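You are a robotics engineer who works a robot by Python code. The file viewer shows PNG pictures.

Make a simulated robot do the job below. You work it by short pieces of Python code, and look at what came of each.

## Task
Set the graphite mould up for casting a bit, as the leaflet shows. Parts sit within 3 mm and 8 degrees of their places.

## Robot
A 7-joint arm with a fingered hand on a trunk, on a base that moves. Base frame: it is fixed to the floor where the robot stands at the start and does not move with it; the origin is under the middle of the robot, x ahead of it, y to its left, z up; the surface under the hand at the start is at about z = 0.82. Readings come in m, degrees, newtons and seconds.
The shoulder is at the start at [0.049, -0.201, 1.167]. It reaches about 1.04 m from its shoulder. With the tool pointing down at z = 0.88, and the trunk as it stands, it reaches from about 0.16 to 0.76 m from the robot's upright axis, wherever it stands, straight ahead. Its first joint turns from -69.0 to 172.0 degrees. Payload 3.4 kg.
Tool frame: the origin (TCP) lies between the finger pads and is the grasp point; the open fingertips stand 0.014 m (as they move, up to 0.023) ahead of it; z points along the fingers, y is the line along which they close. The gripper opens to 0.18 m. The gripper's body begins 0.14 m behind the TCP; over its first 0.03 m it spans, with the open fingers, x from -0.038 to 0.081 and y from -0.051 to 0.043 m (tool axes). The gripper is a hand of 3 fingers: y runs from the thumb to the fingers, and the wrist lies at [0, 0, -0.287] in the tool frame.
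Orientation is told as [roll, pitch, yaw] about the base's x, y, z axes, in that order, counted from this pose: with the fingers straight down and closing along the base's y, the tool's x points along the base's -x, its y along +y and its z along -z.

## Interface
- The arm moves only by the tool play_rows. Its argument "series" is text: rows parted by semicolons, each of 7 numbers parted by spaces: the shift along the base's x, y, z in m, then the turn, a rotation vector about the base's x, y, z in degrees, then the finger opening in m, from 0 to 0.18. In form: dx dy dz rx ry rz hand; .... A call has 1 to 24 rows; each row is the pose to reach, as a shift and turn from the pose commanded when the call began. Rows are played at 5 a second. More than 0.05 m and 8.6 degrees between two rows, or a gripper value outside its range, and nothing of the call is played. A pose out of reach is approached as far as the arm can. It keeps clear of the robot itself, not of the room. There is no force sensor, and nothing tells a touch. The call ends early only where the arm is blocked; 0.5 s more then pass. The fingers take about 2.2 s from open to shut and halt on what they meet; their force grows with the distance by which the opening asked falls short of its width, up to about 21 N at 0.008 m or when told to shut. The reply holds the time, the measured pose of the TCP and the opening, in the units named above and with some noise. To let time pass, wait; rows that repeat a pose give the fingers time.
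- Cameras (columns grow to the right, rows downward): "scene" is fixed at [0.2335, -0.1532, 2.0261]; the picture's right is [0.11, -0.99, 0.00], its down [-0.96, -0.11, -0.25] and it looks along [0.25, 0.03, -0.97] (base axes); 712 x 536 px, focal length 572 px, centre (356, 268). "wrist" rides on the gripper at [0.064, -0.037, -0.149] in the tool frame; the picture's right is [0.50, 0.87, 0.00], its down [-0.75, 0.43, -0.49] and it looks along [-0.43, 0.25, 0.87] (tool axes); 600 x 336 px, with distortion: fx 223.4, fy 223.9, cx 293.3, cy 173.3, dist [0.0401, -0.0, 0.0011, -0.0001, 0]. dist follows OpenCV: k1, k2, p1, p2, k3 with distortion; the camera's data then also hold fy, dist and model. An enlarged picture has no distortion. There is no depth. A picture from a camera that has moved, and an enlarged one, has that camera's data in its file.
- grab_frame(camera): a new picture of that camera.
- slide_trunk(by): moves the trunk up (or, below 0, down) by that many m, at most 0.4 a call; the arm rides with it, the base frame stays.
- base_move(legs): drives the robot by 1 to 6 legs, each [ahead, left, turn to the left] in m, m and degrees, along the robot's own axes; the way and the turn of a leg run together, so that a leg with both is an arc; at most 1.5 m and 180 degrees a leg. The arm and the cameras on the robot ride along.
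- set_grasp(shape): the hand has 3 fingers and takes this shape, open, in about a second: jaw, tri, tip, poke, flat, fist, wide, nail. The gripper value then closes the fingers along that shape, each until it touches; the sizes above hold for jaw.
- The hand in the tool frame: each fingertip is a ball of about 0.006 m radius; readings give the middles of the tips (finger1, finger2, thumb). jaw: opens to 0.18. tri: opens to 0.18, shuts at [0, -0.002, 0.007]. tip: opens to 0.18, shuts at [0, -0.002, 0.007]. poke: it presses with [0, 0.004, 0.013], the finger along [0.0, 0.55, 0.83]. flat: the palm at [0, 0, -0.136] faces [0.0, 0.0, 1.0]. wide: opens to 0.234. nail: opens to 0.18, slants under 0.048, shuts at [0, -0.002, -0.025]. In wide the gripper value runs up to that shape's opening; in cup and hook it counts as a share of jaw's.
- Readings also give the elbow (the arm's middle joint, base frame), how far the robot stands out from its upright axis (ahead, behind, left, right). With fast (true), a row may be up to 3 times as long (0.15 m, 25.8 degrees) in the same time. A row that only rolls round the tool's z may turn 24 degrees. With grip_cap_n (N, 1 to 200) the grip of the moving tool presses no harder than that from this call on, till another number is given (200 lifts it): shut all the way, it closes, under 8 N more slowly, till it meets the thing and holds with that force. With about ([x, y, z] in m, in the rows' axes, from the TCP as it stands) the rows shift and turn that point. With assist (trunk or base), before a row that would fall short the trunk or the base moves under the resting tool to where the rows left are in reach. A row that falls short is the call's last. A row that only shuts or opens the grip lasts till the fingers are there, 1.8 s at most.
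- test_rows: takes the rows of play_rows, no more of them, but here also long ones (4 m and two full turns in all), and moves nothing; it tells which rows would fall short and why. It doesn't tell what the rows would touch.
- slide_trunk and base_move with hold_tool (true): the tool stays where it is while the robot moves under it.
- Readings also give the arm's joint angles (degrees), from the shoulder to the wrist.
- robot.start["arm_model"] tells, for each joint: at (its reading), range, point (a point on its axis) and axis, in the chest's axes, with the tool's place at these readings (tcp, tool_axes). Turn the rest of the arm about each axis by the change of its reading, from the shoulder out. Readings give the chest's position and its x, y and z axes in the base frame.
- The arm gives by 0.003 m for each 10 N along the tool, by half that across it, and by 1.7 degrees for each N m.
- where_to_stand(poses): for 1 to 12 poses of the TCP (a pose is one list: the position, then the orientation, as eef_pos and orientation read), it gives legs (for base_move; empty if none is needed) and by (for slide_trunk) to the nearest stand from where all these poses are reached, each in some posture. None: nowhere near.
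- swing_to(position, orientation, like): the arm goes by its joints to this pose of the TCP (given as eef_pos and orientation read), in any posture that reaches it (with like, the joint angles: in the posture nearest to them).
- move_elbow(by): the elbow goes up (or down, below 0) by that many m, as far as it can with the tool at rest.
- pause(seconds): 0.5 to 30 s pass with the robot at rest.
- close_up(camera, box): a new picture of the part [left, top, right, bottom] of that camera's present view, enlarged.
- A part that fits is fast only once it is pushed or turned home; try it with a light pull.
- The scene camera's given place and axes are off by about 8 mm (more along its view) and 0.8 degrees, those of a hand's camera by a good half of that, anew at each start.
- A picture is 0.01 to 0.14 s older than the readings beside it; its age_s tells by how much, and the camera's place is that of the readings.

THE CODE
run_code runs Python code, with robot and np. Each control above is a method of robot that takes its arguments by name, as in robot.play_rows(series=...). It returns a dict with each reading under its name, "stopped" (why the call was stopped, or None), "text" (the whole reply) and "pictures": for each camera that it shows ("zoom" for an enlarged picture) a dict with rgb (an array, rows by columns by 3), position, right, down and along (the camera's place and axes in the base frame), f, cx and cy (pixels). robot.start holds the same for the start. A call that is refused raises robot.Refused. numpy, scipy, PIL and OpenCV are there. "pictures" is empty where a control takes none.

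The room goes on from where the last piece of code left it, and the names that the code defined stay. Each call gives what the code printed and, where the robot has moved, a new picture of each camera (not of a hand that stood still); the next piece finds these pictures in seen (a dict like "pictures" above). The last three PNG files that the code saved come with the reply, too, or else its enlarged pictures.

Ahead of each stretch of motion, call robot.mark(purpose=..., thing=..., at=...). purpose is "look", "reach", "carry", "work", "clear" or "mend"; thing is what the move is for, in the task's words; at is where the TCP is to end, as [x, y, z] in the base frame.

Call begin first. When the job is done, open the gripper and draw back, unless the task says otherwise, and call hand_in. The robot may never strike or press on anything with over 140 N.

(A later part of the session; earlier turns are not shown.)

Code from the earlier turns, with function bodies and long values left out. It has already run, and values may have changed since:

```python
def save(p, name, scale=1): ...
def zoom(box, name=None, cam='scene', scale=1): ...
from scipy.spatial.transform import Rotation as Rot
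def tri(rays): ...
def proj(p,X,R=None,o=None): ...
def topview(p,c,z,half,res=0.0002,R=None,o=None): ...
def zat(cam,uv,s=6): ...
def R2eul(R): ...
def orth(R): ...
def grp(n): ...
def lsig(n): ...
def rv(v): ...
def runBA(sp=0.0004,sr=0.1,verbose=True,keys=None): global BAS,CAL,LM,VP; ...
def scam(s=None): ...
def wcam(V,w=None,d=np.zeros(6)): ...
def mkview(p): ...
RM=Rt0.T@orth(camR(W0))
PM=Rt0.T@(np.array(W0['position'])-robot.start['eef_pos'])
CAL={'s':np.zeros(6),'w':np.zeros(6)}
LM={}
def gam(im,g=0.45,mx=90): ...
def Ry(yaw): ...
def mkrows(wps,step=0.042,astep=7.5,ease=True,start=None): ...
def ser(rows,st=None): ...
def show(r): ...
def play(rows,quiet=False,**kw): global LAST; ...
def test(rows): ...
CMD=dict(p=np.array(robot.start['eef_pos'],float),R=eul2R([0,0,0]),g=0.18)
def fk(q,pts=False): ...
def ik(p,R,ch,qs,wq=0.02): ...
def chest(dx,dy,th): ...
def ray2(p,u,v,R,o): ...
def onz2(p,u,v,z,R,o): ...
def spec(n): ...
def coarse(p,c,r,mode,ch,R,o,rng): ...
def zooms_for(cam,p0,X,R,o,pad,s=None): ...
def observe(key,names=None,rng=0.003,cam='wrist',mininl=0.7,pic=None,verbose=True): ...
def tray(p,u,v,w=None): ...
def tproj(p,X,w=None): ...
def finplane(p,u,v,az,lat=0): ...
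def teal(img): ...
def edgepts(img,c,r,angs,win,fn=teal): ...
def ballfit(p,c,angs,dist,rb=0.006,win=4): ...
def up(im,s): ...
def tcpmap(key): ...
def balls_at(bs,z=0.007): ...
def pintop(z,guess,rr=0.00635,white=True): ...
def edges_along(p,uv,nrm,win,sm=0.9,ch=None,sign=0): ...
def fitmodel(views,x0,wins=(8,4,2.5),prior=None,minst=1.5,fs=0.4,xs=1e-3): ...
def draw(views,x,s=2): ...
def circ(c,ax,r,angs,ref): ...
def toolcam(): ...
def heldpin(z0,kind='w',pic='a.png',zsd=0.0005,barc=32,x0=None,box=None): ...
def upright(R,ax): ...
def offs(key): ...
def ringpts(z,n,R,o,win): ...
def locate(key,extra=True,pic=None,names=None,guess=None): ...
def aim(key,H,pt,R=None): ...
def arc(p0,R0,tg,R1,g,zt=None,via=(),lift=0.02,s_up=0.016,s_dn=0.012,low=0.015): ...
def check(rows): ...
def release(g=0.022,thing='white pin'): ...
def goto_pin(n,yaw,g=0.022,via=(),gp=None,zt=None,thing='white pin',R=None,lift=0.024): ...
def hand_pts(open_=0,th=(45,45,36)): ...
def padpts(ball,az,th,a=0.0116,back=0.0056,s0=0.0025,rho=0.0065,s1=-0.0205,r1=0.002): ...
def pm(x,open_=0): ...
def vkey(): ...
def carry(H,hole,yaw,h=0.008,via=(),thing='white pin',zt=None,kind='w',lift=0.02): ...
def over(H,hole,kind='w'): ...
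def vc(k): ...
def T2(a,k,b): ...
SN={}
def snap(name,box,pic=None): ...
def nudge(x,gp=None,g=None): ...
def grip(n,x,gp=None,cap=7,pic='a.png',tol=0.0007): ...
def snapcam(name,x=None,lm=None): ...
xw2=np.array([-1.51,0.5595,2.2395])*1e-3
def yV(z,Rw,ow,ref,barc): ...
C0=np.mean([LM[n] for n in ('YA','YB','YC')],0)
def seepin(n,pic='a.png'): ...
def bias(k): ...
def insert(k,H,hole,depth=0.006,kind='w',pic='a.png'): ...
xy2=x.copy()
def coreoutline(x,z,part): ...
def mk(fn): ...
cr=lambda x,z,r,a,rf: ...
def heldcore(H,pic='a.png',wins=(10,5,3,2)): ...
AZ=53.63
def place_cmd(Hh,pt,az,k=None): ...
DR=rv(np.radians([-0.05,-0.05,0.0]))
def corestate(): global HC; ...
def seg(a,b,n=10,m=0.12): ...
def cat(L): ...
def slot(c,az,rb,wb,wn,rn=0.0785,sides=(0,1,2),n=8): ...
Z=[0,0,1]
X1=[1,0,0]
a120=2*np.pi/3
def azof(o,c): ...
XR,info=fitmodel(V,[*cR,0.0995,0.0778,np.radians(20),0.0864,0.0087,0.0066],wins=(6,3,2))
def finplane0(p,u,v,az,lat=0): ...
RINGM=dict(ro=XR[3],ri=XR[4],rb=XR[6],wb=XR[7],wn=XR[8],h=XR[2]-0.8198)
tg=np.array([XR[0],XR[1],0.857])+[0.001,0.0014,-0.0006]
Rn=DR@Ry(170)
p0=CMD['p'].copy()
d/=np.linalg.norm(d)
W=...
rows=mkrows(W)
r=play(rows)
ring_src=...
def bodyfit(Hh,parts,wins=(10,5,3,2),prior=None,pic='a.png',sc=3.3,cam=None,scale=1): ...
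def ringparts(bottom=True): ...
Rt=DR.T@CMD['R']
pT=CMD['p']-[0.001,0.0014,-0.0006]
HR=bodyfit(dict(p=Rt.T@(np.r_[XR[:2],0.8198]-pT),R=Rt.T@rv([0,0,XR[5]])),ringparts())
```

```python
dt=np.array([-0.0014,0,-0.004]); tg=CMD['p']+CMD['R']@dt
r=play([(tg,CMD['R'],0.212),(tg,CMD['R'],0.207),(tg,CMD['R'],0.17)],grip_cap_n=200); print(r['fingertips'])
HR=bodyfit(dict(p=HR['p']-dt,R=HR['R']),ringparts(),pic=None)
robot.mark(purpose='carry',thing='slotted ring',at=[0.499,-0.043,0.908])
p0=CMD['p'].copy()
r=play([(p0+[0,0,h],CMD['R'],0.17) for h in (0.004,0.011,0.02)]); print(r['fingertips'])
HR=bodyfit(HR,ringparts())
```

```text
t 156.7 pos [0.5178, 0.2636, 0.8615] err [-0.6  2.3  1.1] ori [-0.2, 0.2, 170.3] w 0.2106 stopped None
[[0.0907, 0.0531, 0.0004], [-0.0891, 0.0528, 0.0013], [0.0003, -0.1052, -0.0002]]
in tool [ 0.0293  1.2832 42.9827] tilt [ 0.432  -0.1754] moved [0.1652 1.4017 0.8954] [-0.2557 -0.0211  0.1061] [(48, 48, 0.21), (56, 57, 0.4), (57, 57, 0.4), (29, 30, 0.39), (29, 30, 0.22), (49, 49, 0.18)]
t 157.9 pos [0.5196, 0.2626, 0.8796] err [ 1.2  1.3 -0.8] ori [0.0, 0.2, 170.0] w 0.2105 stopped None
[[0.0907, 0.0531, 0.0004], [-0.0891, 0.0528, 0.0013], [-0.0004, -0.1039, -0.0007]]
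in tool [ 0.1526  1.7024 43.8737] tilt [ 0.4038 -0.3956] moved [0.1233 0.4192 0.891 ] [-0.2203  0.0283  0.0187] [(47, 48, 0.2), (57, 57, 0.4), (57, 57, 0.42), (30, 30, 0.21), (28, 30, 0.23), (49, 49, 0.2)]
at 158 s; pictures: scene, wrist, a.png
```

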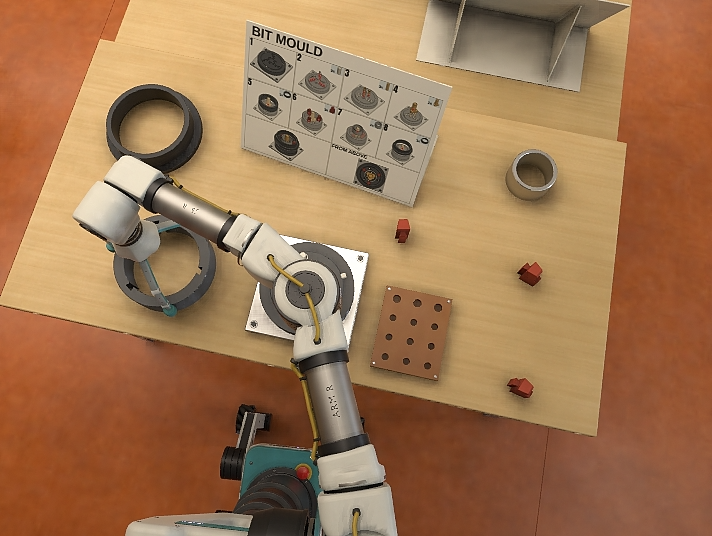

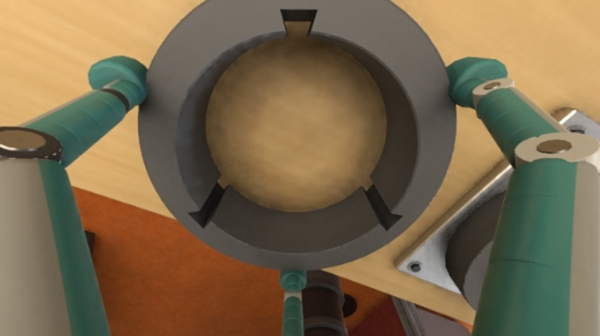

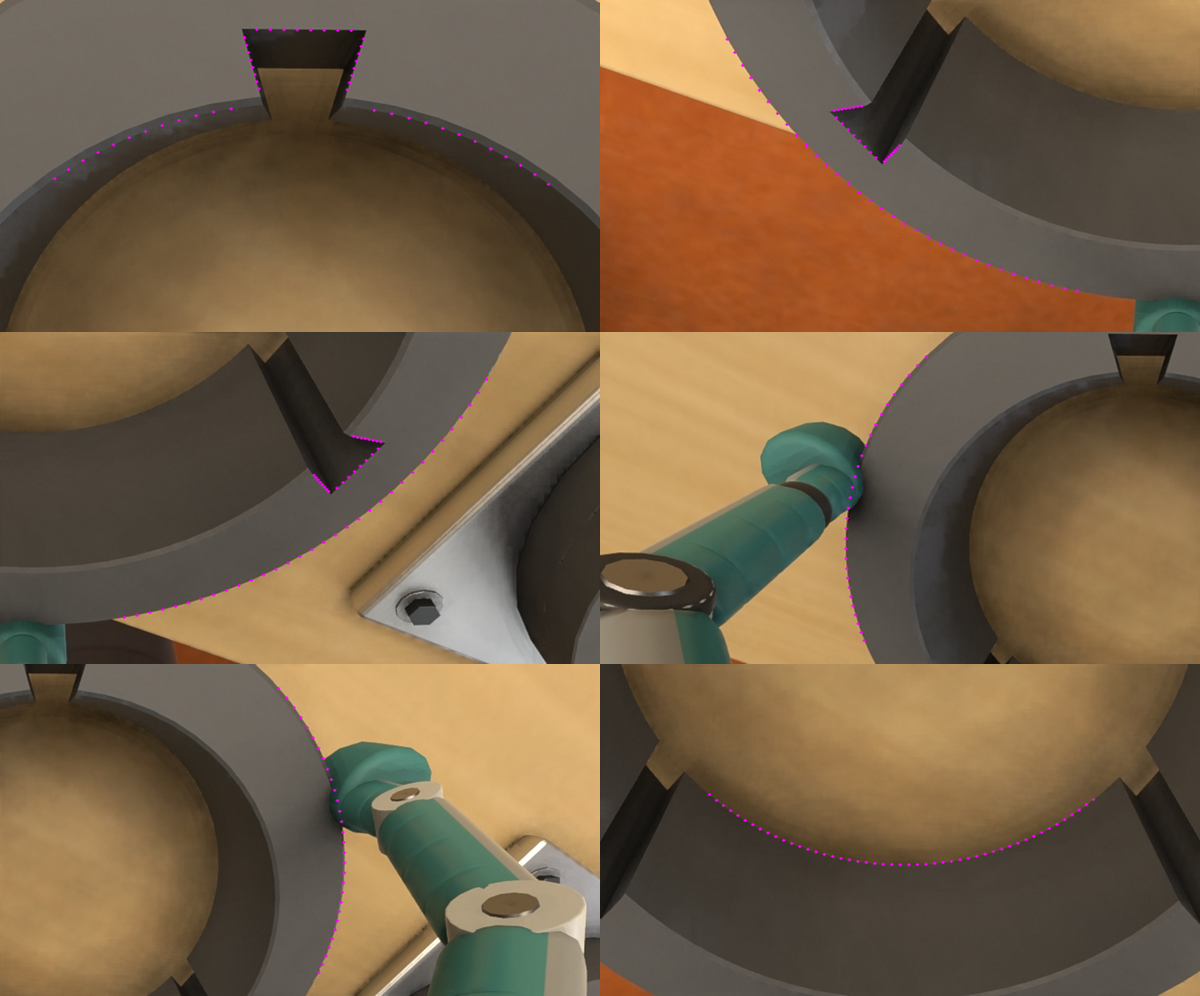

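```python
tg,Rn=place_cmd(HR,C0+[0,0,0.008],AZ); tg=tg+[0,0,0.001]; print(tg,R2eul(Rn))
p0=CMD['p'].copy(); d=(tg-p0)*[1,1,0]; L=np.linalg.norm(d); d/=L; dr=Rot.from_matrix(Rn@CMD['R'].T).as_rotvec(); zt=1.066
Ru=lambda u:rv(dr*u)@CMD['R']
W=[(np.r_[p0[:2],0.96]+d*0.015,Ru(0.05),0.17),(np.r_[p0[:2],1.03]+d*0.06,Ru(0.25),0.17),(np.r_[p0[:2],zt]+d*0.125,Ru(0.45),0.17),(np.r_[tg[:2],zt]-d*0.035,Ru(0.9),0.17),(np.r_[tg[:2],zt-0.025]-d*0.004,Rn,0.17,0.028),(np.r_[tg[:2],0.99],Rn,0.17,0.028),(tg+[0,0,0.02],Rn,0.17,0.024),(tg,Rn,0.17,0.01)]
rows=mkrows(W,step=0.036); check(rows); print(len(rows))
r=play(rows); print(r['joint angles'],r['fingertips'])
k=vkey(); p,Rt=locate(k); HR=bodyfit(HR,ringparts(False))
print('off',offs(k)[0]*1e3,np.degrees(Rot.from_matrix(offs(k)[1]).as_rotvec()),'ring rel',(p+Rt@HR['p']-C0)*1e3,'euler',Rot.from_matrix(Rt@HR['R']).as_euler('xyz',degrees=True))
```

```text
[ 0.4982 -0.0413  0.9237] [  -0.3297    0.4293 -156.1909]
19
t 162.7 pos [0.4993, -0.0419, 0.9233] err [ 1.1 -0.6 -0.4] ori [-0.5, 0.5, -156.2] w 0.2102 stopped None
[95.7, 32.5, -87.6, 99.4, -88.7, 92.4, -46.8] [[0.0912, 0.054, 0.0], [-0.09, 0.0533, 0.0008], [0.0002, -0.1019, 0.0016]]
locate v42 {'A3': 44, 'A2': 42, 'A1': 26, 'YC': 22, 'C1': 28, 'C2': 42, 'C3': 39} med 0.027 d [-1.6745 -1.9809 -0.2257] [0.0127 0.0173 0.051 ] sd [0.0779 0.0787 0.1115]
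in tool [ 0.9072  4.137  45.6753] tilt [ 0.208  -2.2018] moved [0.7546 2.4346 1.8016] [-1.8078  0.2001  0.1893] [(47, 48, 0.2), (57, 57, 0.23), (57, 57, 0.4), (29, 30, 0.21), (30, 30, 0.2)]
off [-0.291   1.2822 -0.7216] [-0.2293  0.0908  0.057 ] ring rel [ 3.0802 -1.6481  7.1061] euler [-1.6735  0.495  53.3589]
at 163 s; pictures: scene, wrist, a.png
```

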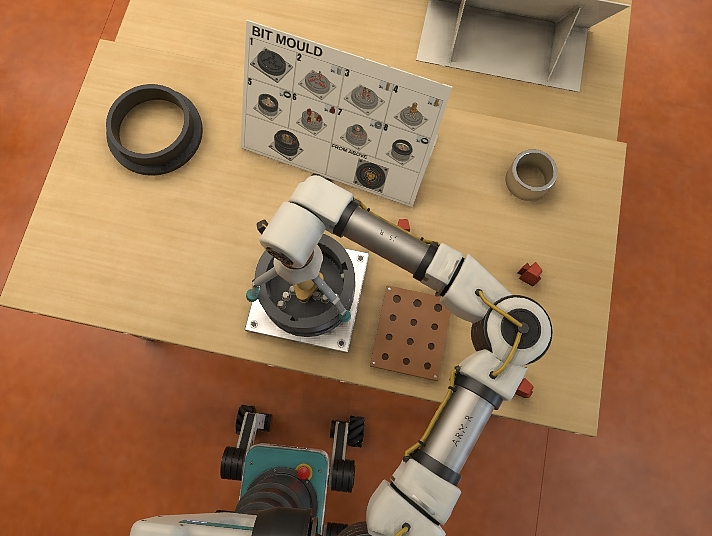

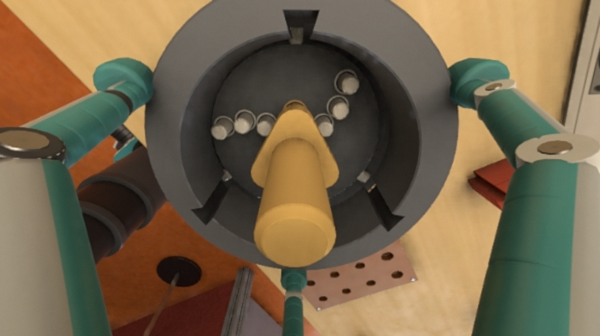

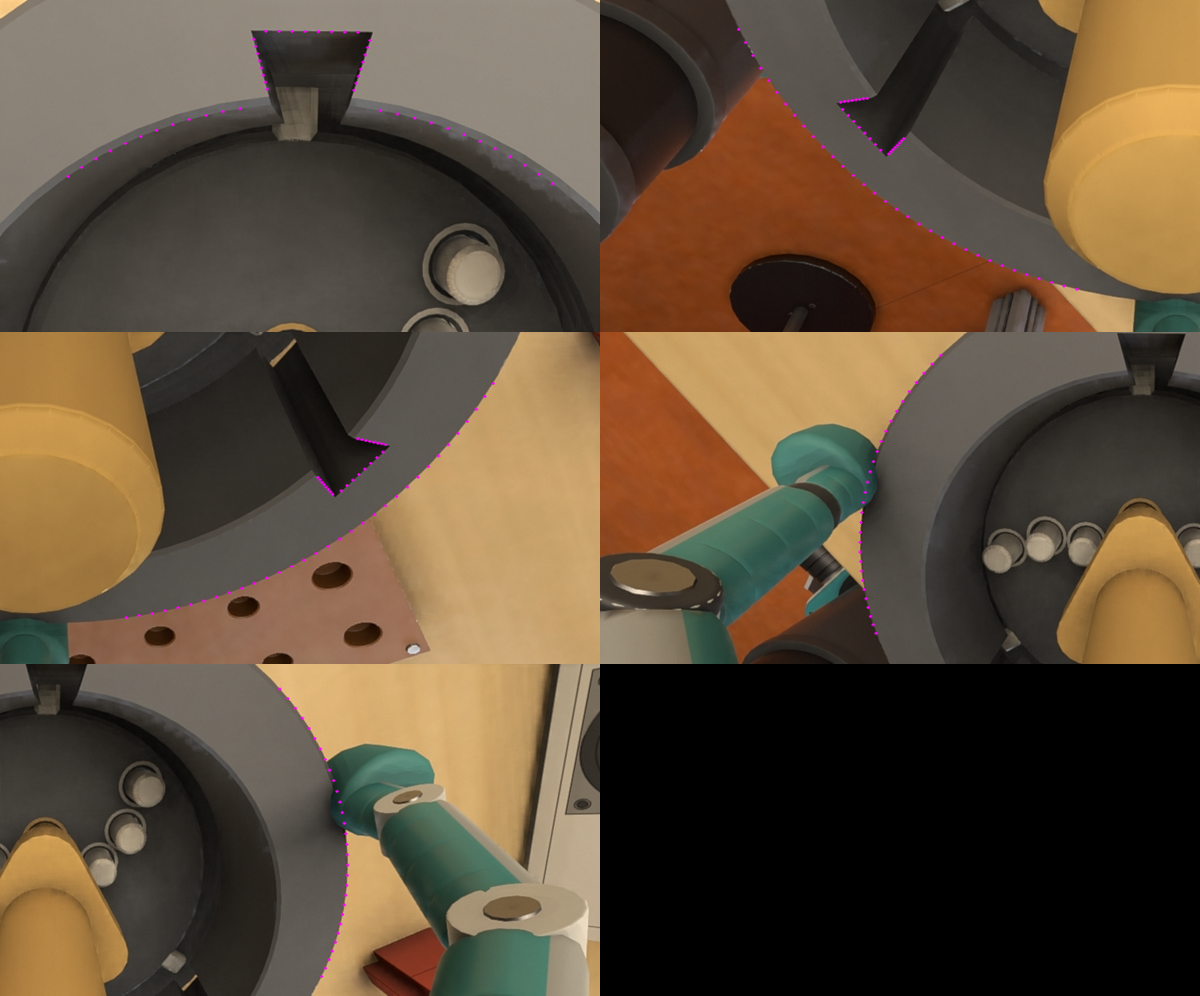

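```python
import inspect
k=vkey();locate(k)
res=bodyfit(HR,ringparts(False))
print(res)
print(offs(k),bias(k))
```

```text
locate v43 {'A3': 44, 'A2': 42, 'A1': 26, 'YC': 22, 'C1': 28, 'C2': 42, 'C3': 39} med 0.049 d [-1.6761 -1.9812 -0.2378] [0.0126 0.0179 0.0507] sd [0.0781 0.0787 0.1116]
in tool [ 0.8958  4.1301 45.6722] tilt [ 0.2148 -2.1973] moved [-0.0114 -0.0069 -0.0031] [ 0.0046 -0.0069 -0.0036] [(47, 48, 0.2), (57, 57, 0.39), (57, 57, 0.41), (29, 30, 0.39), (29, 30, 0.19)]
{'p': array([0.0009, 0.0041, 0.0457]), 'R': array([[ 0.8692, -0.4944,  0.0037],
       [-0.4939, -0.8687, -0.0383],
       [ 0.0222,  0.0315, -0.9993]])}
(array([-0.0003,  0.0013, -0.0007]), array([[ 1.    , -0.001 ,  0.0016],
       [ 0.001 ,  1.    ,  0.004 ],
       [-0.0016, -0.004 ,  1.    ]])) [0.0007 0.0003 0.    ]
at 163 s; pictures: a.png
```

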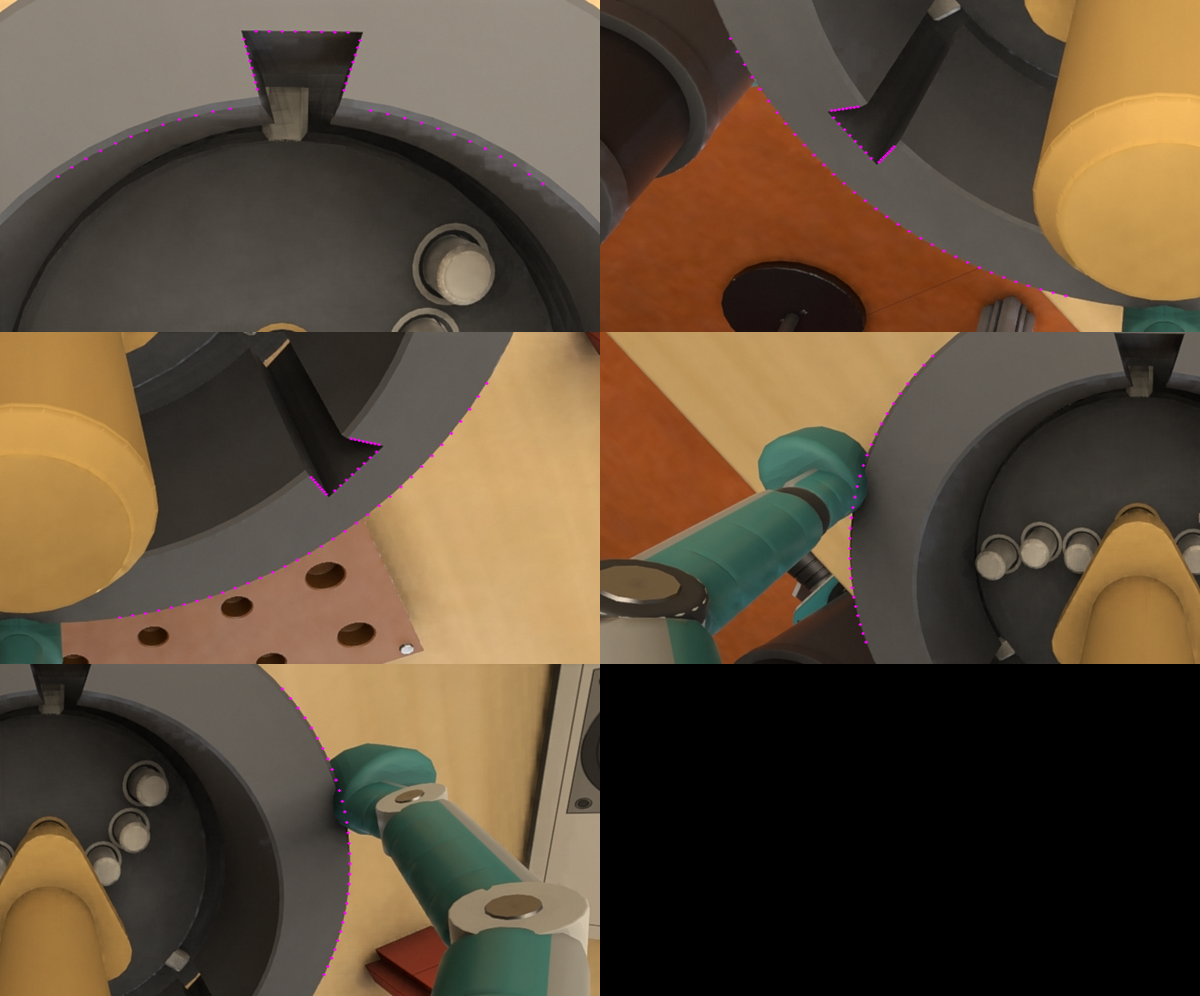

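```python
HR=res
def bodyw(H,k):
    p,Rt=tcpmap(k); return p+Rt@H['p'],Rt@H['R']
pw,Rw=bodyw(HR,k); print((pw-C0)*1e3,R2eul(Rw))
tg,Rn=place_cmd(HR,C0+bias(k)*0.7,AZ,k)
print(tg,R2eul(Rn),CMD['p'],R2eul(CMD['R']))
rows=[(tg+[0,0,h],Rn,0.17) for h in (0.0065,0.0055,0.004,0.002,0.0)]
robot.mark(purpose='carry',thing='slotted ring',at=(tg+[0,0,-0.006]).tolist())
play(rows)
k=vkey();locate(k)
HR=bodyfit(HR,ringparts(False))
pw,Rw=bodyw(HR,k); print((pw-C0)*1e3,R2eul(Rw))
```

```text
[ 3.0648 -1.6468  7.0969] [-178.3343   -0.4991 -126.6377]
[ 0.4964 -0.0405  0.9167] [  -2.0251    0.0391 -155.9437] [ 0.4982 -0.0413  0.9237] [  -0.3297    0.4293 -156.1909]
t 164.3 pos [0.4943, -0.0411, 0.9168] err [-2.1 -0.6  0.1] ori [-2.2, 0.2, -156.1] w 0.2101 stopped None
locate v44 {'A3': 43, 'A2': 42, 'A1': 27, 'YC': 19, 'C1': 27, 'C2': 41, 'C3': 39} med 0.027 d [-2.2012 -2.2638  0.0608] [0.0167 0.0169 0.009 ] sd [0.0698 0.0706 0.111 ]
in tool [ 1.2787  4.9153 47.2095] tilt [ 0.1249 -3.6579] moved [0.3829 0.7852 1.5374] [-1.4622  0.0847 -0.1027] [(48, 48, 0.2), (57, 57, 0.21), (57, 57, 0.39), (27, 30, 0.41), (29, 30, 0.19)]
[-0.4049 -0.792  -1.1432] [-178.7422   -0.6334 -126.4319]
at 164 s; pictures: scene, wrist, a.png
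```

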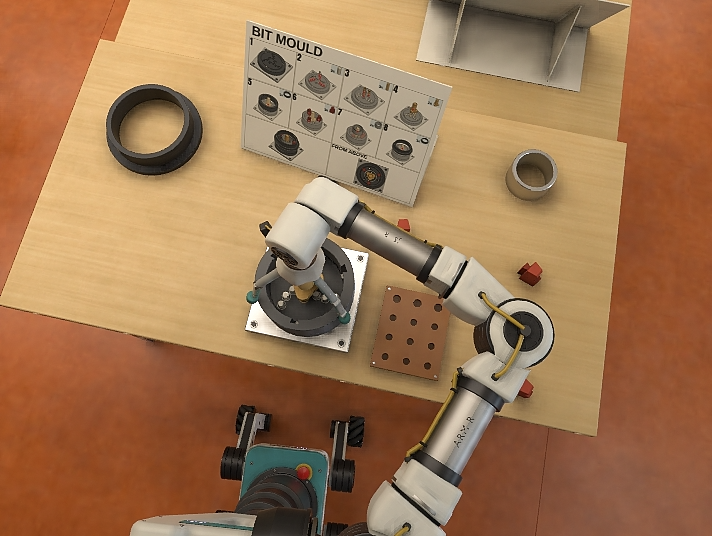

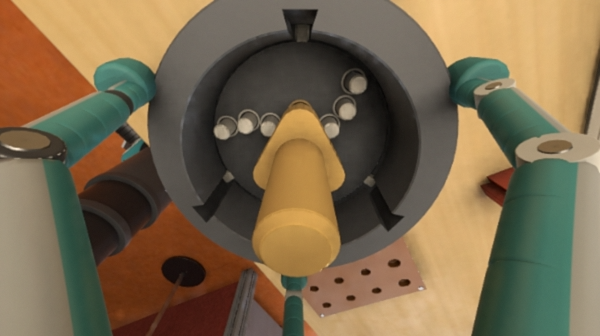

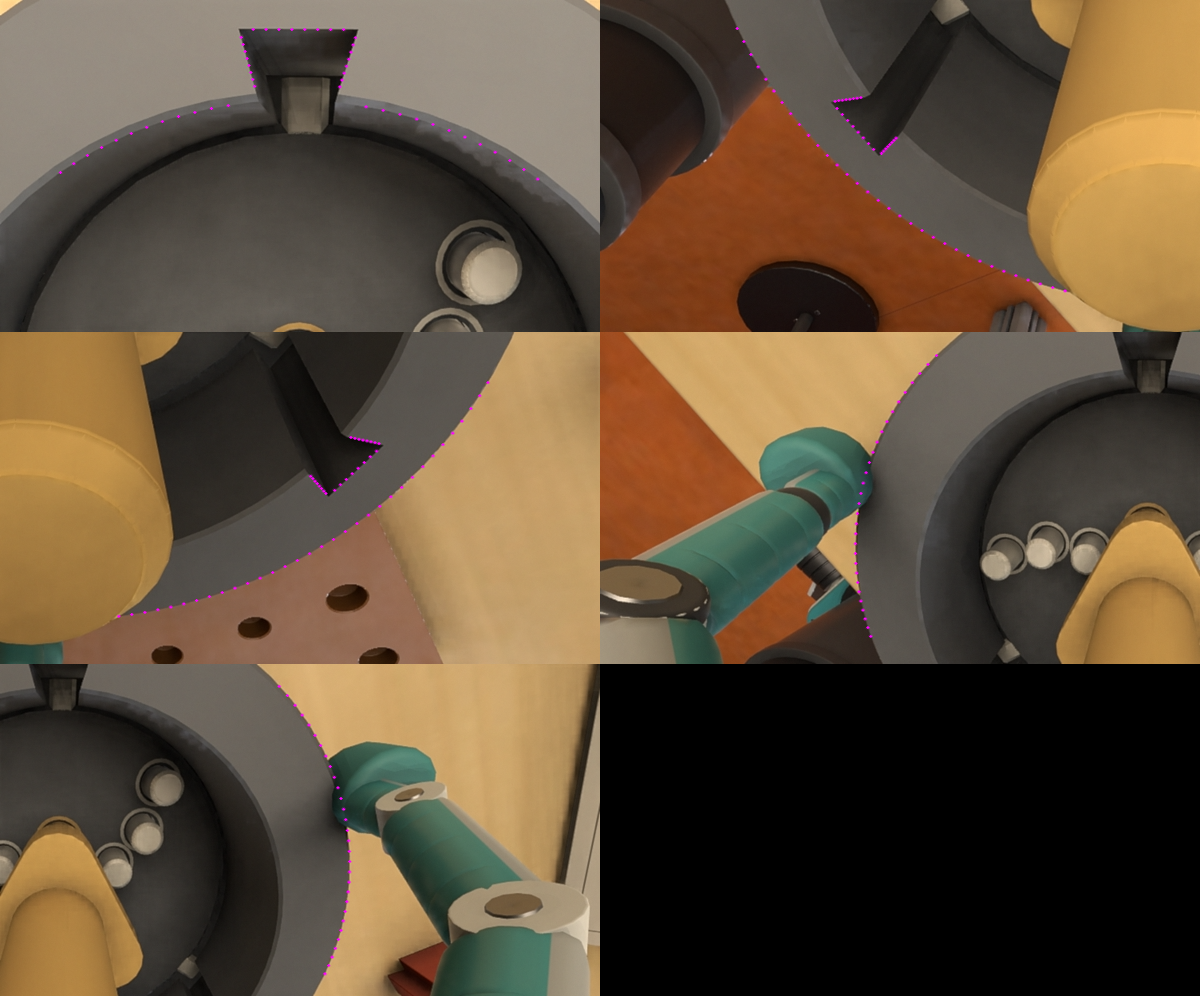

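```python
p0=CMD['p'].copy(); R0=CMD['R'].copy()
rows=[(p0+[0.0003*min(1,i),0.0005*min(1,i),-h],R0,0.17) for i,h in enumerate((0.0012,0.003,0.0045,0.0055),1)]
play(rows)
k=vkey();locate(k)
HR=bodyfit(HR,ringparts(False))
pw,Rw=bodyw(HR,k); print((pw-C0)*1e3,R2eul(Rw))
```

```text
t 165.6 pos [0.4959, -0.0418, 0.9145] err [-0.8 -1.8  3.3] ori [-3.0, 0.1, -156.0] w 0.2109 stopped None
locate v45 {'A3': 43, 'A2': 42, 'A1': 27, 'YC': 19, 'C1': 27, 'C2': 42, 'C3': 38} med 0.048 d [-2.1278 -3.2636  0.5248] [0.0129 0.013  0.0055] sd [0.0647 0.0657 0.1105]
in tool [ 1.1369  5.4312 47.4306] tilt [ 0.1166 -3.9187] moved [-0.1418  0.5159  0.2211] [-0.2616  0.0168  0.128 ] [(48, 48, 0.2), (53, 57, 0.39), (55, 57, 0.41), (28, 30, 0.21), (28, 30, 0.2)]
[ 0.0147 -0.541  -4.6445] [-179.222    -0.3049 -126.5323]
at 166 s; pictures: scene, wrist, a.png
```

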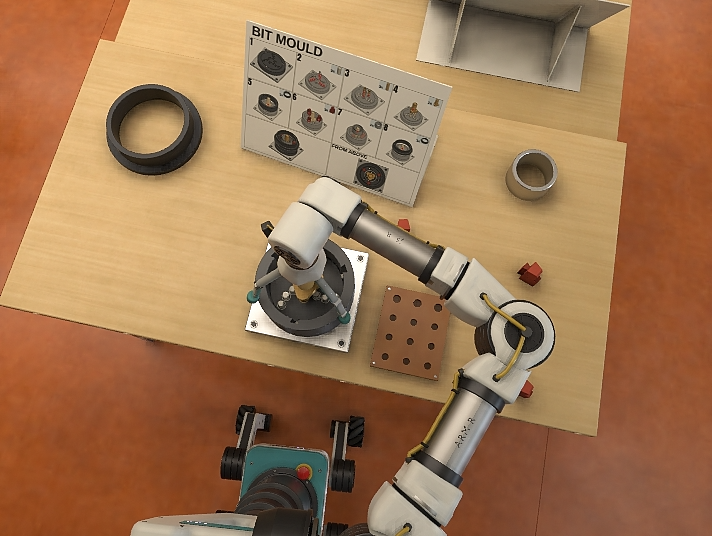

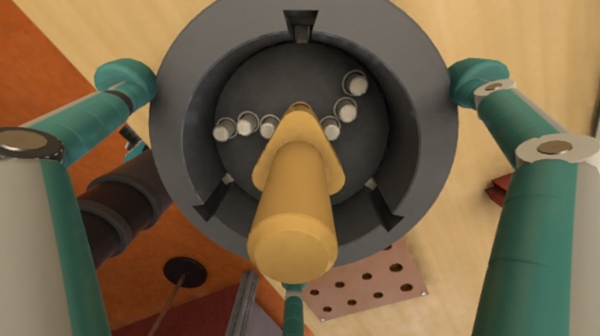

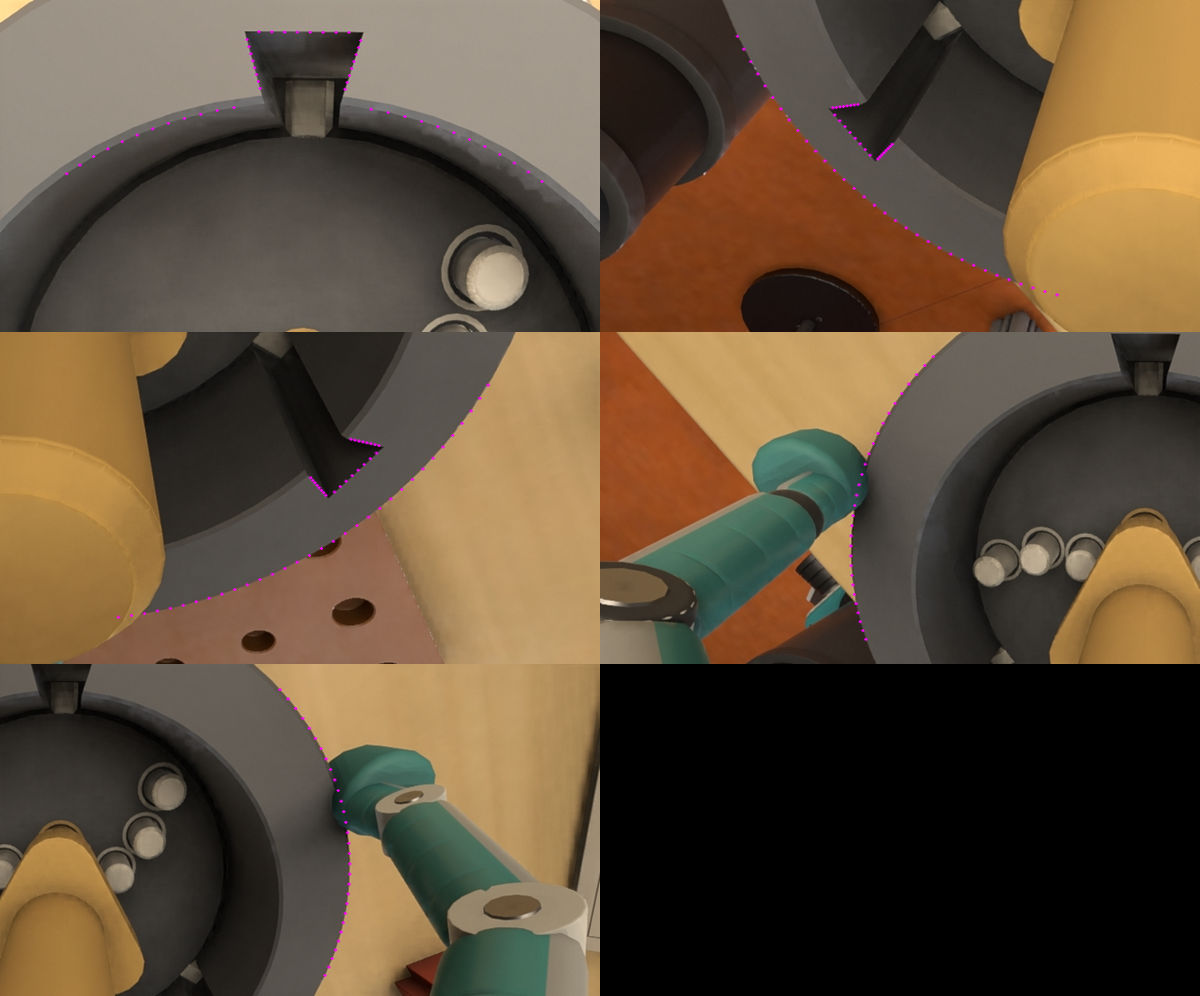

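```python
robot.mark(purpose='clear',thing='slotted ring',at=CMD['p'].tolist())
p0=CMD['p'].copy(); R0=CMD['R'].copy()
play([(p0+[0,0,0.001],R0,0.226)]*1+[(p0+[0,0,0.002],R0,0.228)]*2)
k=vkey();locate(k)
HR=bodyfit(HR,ringparts(False))
pw,Rw=bodyw(HR,k); print((pw-C0)*1e3,R2eul(Rw))
```

```text
t 166.8 pos [0.4963, -0.0408, 0.9145] err [-0.4 -0.8  1.3] ori [-1.9, 0.0, -156.2] w 0.2255 stopped None
locate v46 {'A3': 43, 'A2': 42, 'A1': 27, 'YC': 21, 'C1': 28, 'C2': 41, 'C3': 38} med 0.026 d [-2.4558 -1.7468  0.1605] [ 0.0105  0.0039 -0.0177] sd [0.0629 0.0643 0.1077]
in tool [ 0.9273  5.2014 48.2835] tilt [ 0.1574 -1.9844] moved [-0.2096 -0.2298  0.8529] [ 1.937  -0.0408  0.0015] [(48, 48, 0.2), (54, 57, 0.23), (53, 57, 0.39), (30, 30, 0.19), (30, 30, 0.19)]
[-0.1131 -0.4827 -6.1792] [ 179.9471    0.0493 -126.5736]
at 167 s; pictures: scene, wrist, a.png
```

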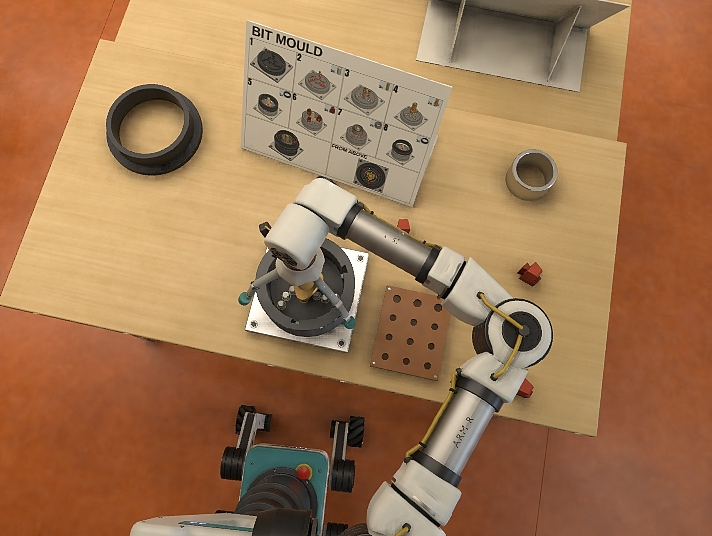

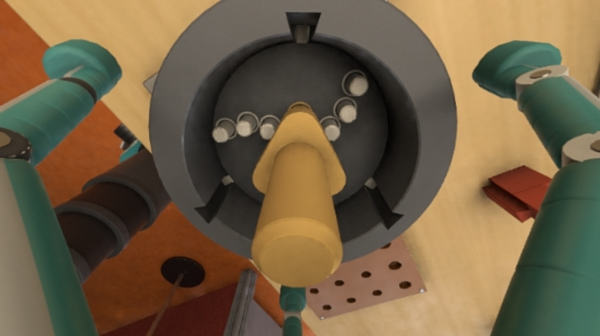

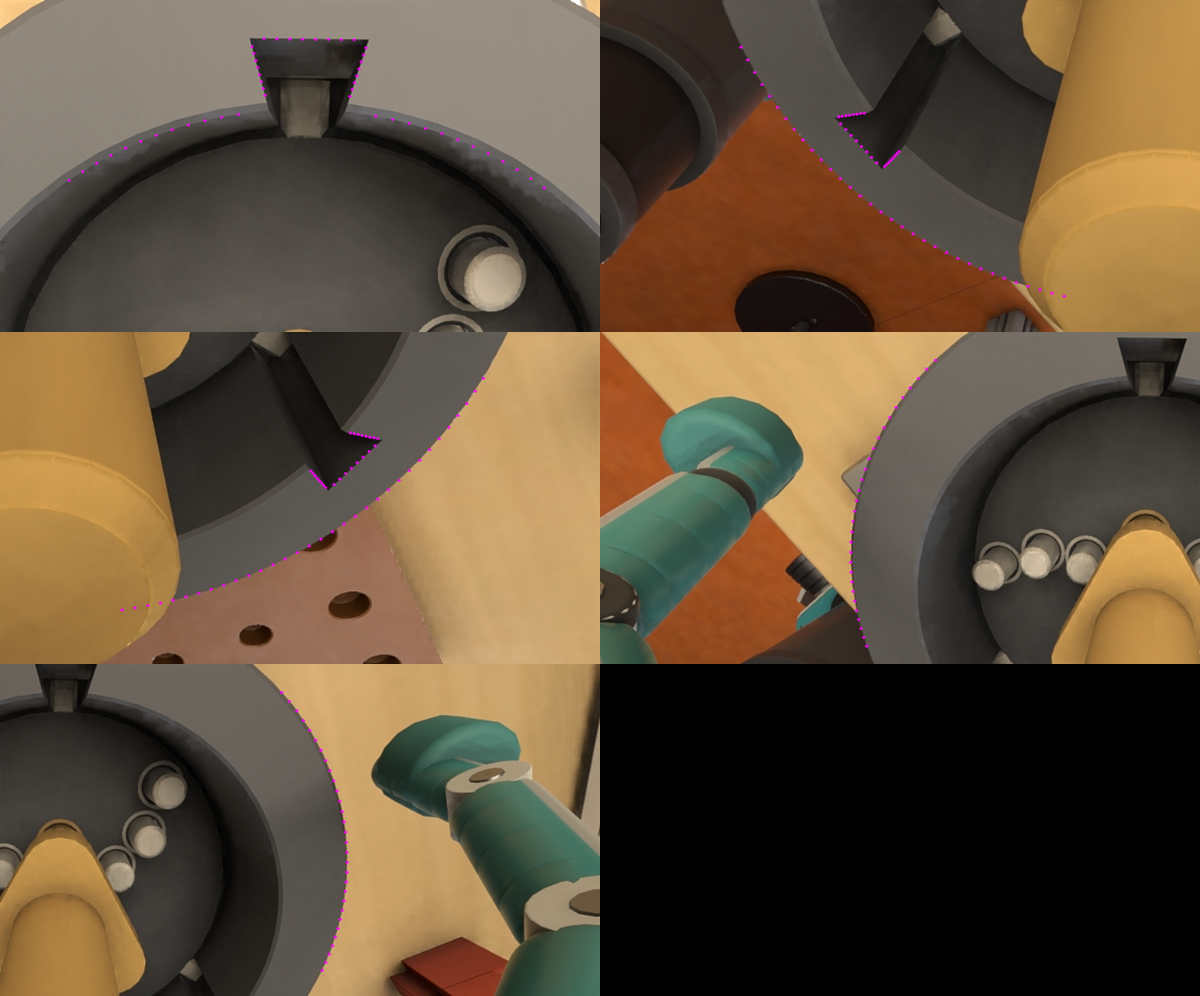

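```python
RINGW=dict(p=pw.copy(),R=Rw.copy())
z=snap('r1_f',[460,140,580,240])
from PIL import Image
print({n:(SN[n]['z']['rgb'].shape) for n in SN if n[0]=='r'})
ims=[SN[n]['z']['rgb'] for n in ['r1_c','r1_e','r1_f','r1_d','r1_b','r1_a']]
import cv2
def grid(ims,w=600,h=450,nc=3):
    out=np.zeros((h*((len(ims)+nc-1)//nc),w*nc,3),np.uint8)
    for i,im in enumerate(ims):
        s=min(w/im.shape[1],h/im.shape[0]); r=cv2.resize(im,None,fx=s,fy=s,interpolation=cv2.INTER_CUBIC)
        out[(i//nc)*h:(i//nc)*h+r.shape[0],(i%nc)*w:(i%nc)*w+r.shape[1]]=r[:h,:w]
    return out
Image.fromarray(grid(ims)).save('a.png')
zz=robot.close_up(camera='scene',box=[240,60,420,200])['pictures']['zoom']
Image.fromarray(zz['rgb']).resize((1400,int(1400*zz['rgb'].shape[0]/zz['rgb'].shape[1])),Image.LANCZOS).save('b.png')
```

```text
{'r3_a': (332, 600, 3), 'r2_a': (332, 600, 3), 'r1_a': (332, 600, 3), 'r1_b': (332, 600, 3), 'r1_c': (332, 600, 3), 'r1_d': (332, 600, 3), 'ring_a': (332, 600, 3), 'ring_b': (332, 600, 3), 'r1_e': (332, 600, 3), 'r2_b': (332, 600, 3), 'ring_c': (332, 600, 3), 'r1_f': (332, 600, 3)}
at 167 s; pictures: a.png, b.png
```

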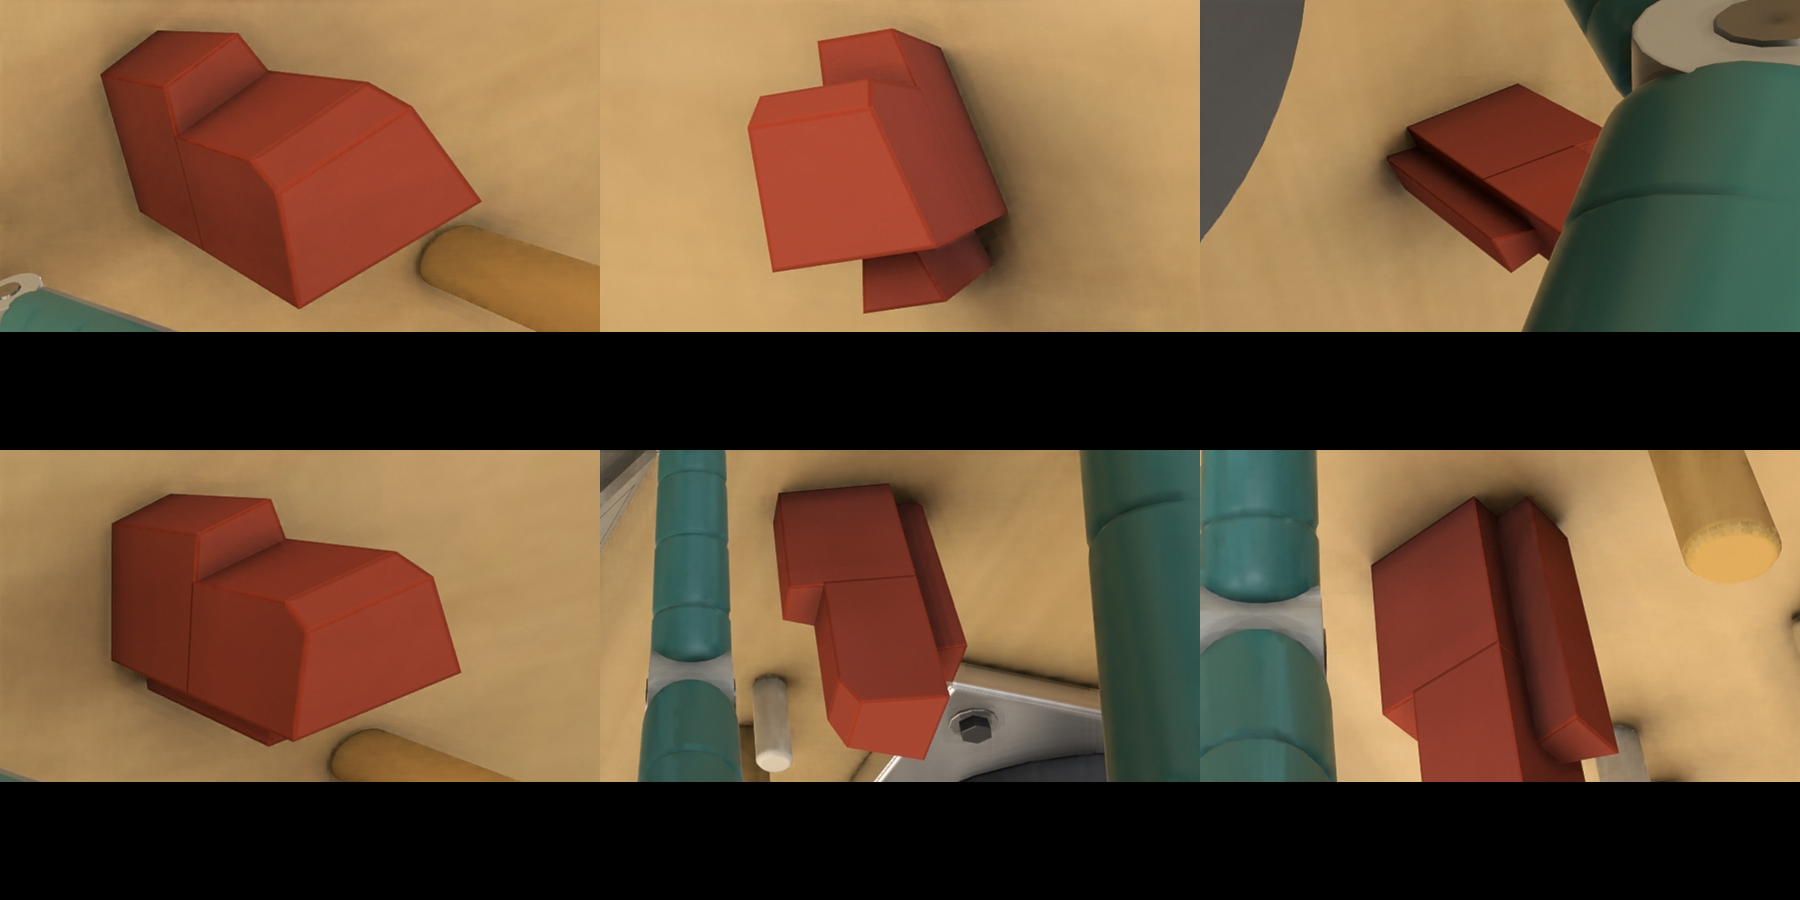

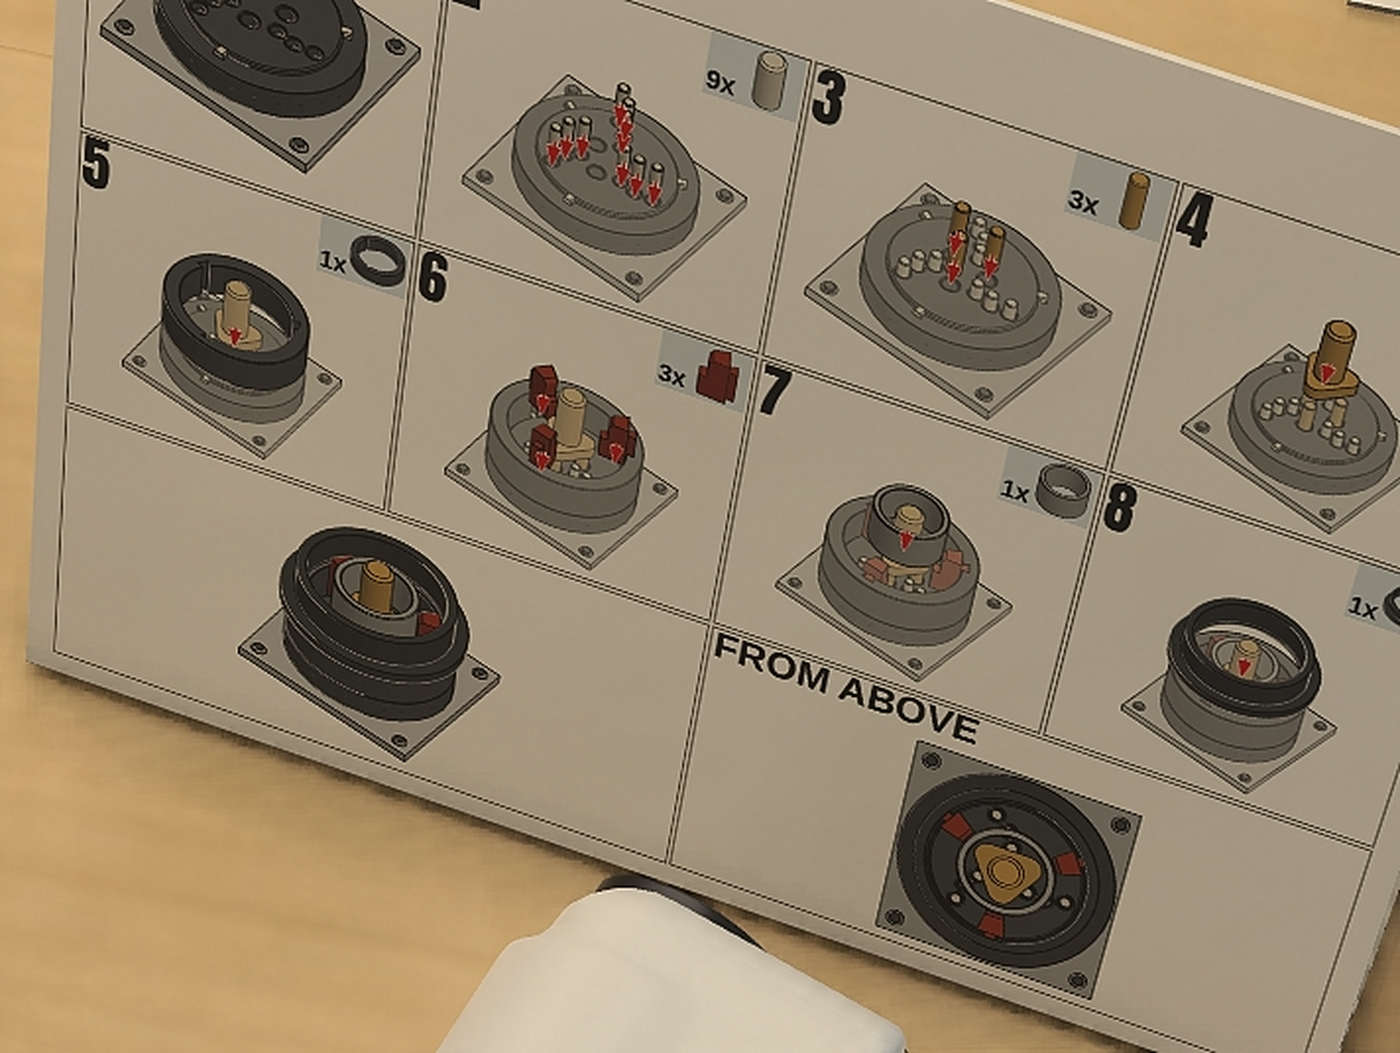

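```python
for n in ['r1_c','r1_e','r1_f','r1_d','r2_a','r2_b','r3_a']:
    S=SN[n]; z=S['z']; print(n,{a:(np.round(z[a],4) if a!='rgb' else None) for a in z}, S['cmd']['p'],R2eul(S['cmd']['R']))
print(SN['r1_c']['V'].keys(),CAL,RM,PM)
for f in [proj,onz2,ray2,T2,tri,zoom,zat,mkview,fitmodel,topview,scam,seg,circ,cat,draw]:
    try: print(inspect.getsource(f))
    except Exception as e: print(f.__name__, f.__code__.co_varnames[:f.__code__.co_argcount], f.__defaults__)
print(xw2,xy2,LM['w2'],LM['y2'])
```

```text
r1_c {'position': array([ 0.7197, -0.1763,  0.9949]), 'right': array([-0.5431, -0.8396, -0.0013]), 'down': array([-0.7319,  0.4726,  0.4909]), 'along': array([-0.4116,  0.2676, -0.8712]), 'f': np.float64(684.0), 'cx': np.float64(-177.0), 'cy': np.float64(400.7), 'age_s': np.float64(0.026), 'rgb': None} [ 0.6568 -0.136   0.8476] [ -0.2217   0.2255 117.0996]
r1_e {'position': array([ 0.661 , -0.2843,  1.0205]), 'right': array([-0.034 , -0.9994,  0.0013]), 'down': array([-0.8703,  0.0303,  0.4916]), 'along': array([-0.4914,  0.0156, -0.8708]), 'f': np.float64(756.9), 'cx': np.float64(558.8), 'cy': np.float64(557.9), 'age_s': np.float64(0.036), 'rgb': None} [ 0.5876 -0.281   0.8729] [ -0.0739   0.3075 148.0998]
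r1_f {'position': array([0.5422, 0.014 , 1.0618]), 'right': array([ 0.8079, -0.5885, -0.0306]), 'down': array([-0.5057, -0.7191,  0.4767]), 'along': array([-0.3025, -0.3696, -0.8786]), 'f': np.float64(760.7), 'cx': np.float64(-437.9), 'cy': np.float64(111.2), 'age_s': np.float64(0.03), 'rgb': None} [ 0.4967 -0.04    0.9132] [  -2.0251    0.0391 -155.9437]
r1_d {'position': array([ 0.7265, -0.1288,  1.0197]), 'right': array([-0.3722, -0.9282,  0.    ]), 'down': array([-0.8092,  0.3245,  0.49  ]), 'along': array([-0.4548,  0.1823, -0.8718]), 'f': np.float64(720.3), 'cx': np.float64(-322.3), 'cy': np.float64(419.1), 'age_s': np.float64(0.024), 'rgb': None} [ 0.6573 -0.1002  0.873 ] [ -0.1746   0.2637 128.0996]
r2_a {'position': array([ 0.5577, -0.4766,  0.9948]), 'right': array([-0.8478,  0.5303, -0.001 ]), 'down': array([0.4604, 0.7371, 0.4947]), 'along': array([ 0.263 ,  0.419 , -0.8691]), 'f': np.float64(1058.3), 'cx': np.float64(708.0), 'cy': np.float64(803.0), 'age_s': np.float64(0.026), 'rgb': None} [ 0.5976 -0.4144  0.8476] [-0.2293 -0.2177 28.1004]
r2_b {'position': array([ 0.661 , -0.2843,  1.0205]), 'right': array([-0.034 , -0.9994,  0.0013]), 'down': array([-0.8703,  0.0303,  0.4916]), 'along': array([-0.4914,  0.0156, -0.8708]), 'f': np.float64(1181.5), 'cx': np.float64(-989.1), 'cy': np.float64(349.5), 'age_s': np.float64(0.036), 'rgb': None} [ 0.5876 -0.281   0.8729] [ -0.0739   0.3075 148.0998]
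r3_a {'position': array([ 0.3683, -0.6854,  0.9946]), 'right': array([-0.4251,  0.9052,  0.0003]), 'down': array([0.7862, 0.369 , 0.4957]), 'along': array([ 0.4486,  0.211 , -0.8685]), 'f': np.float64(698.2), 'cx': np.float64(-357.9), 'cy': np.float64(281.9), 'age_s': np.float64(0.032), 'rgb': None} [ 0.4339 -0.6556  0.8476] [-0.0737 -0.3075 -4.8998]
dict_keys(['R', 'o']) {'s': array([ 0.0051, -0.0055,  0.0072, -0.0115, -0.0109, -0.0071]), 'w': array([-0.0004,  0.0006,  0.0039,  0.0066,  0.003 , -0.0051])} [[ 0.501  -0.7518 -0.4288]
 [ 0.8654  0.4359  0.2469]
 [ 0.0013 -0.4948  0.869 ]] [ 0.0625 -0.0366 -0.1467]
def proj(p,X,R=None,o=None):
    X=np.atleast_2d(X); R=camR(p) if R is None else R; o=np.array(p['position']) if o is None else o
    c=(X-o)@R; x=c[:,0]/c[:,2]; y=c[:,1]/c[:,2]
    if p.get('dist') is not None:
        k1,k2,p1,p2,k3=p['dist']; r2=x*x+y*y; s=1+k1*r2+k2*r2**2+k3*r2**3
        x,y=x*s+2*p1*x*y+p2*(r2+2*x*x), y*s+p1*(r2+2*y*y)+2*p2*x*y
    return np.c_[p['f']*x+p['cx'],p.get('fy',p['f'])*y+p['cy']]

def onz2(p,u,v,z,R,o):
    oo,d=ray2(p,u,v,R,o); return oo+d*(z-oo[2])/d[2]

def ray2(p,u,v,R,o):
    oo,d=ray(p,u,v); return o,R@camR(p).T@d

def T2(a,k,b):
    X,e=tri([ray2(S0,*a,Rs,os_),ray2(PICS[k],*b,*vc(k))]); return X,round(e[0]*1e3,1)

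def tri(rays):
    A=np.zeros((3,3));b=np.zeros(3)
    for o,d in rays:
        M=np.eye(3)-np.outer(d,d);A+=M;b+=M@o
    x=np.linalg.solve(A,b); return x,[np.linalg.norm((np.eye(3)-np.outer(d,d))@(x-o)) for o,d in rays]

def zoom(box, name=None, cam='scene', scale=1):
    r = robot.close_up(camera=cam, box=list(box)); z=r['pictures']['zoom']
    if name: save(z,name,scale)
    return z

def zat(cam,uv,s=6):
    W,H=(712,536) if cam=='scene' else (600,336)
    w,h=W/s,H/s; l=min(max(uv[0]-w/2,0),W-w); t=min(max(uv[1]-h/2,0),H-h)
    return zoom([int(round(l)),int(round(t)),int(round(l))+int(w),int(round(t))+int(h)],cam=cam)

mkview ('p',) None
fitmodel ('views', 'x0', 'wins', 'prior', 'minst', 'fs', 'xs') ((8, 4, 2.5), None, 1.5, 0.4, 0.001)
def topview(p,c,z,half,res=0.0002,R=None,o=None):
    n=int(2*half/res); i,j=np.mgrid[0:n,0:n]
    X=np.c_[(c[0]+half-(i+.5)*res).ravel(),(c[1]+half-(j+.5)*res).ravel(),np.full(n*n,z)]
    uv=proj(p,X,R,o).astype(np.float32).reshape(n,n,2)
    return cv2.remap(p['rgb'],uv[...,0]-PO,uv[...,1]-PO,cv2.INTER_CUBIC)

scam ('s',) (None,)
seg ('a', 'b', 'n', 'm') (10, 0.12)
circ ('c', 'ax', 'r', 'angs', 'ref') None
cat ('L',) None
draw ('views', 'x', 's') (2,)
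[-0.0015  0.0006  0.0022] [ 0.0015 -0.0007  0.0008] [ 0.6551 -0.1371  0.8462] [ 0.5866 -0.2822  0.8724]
at 167 s; pictures: none, as the robot has not moved
```

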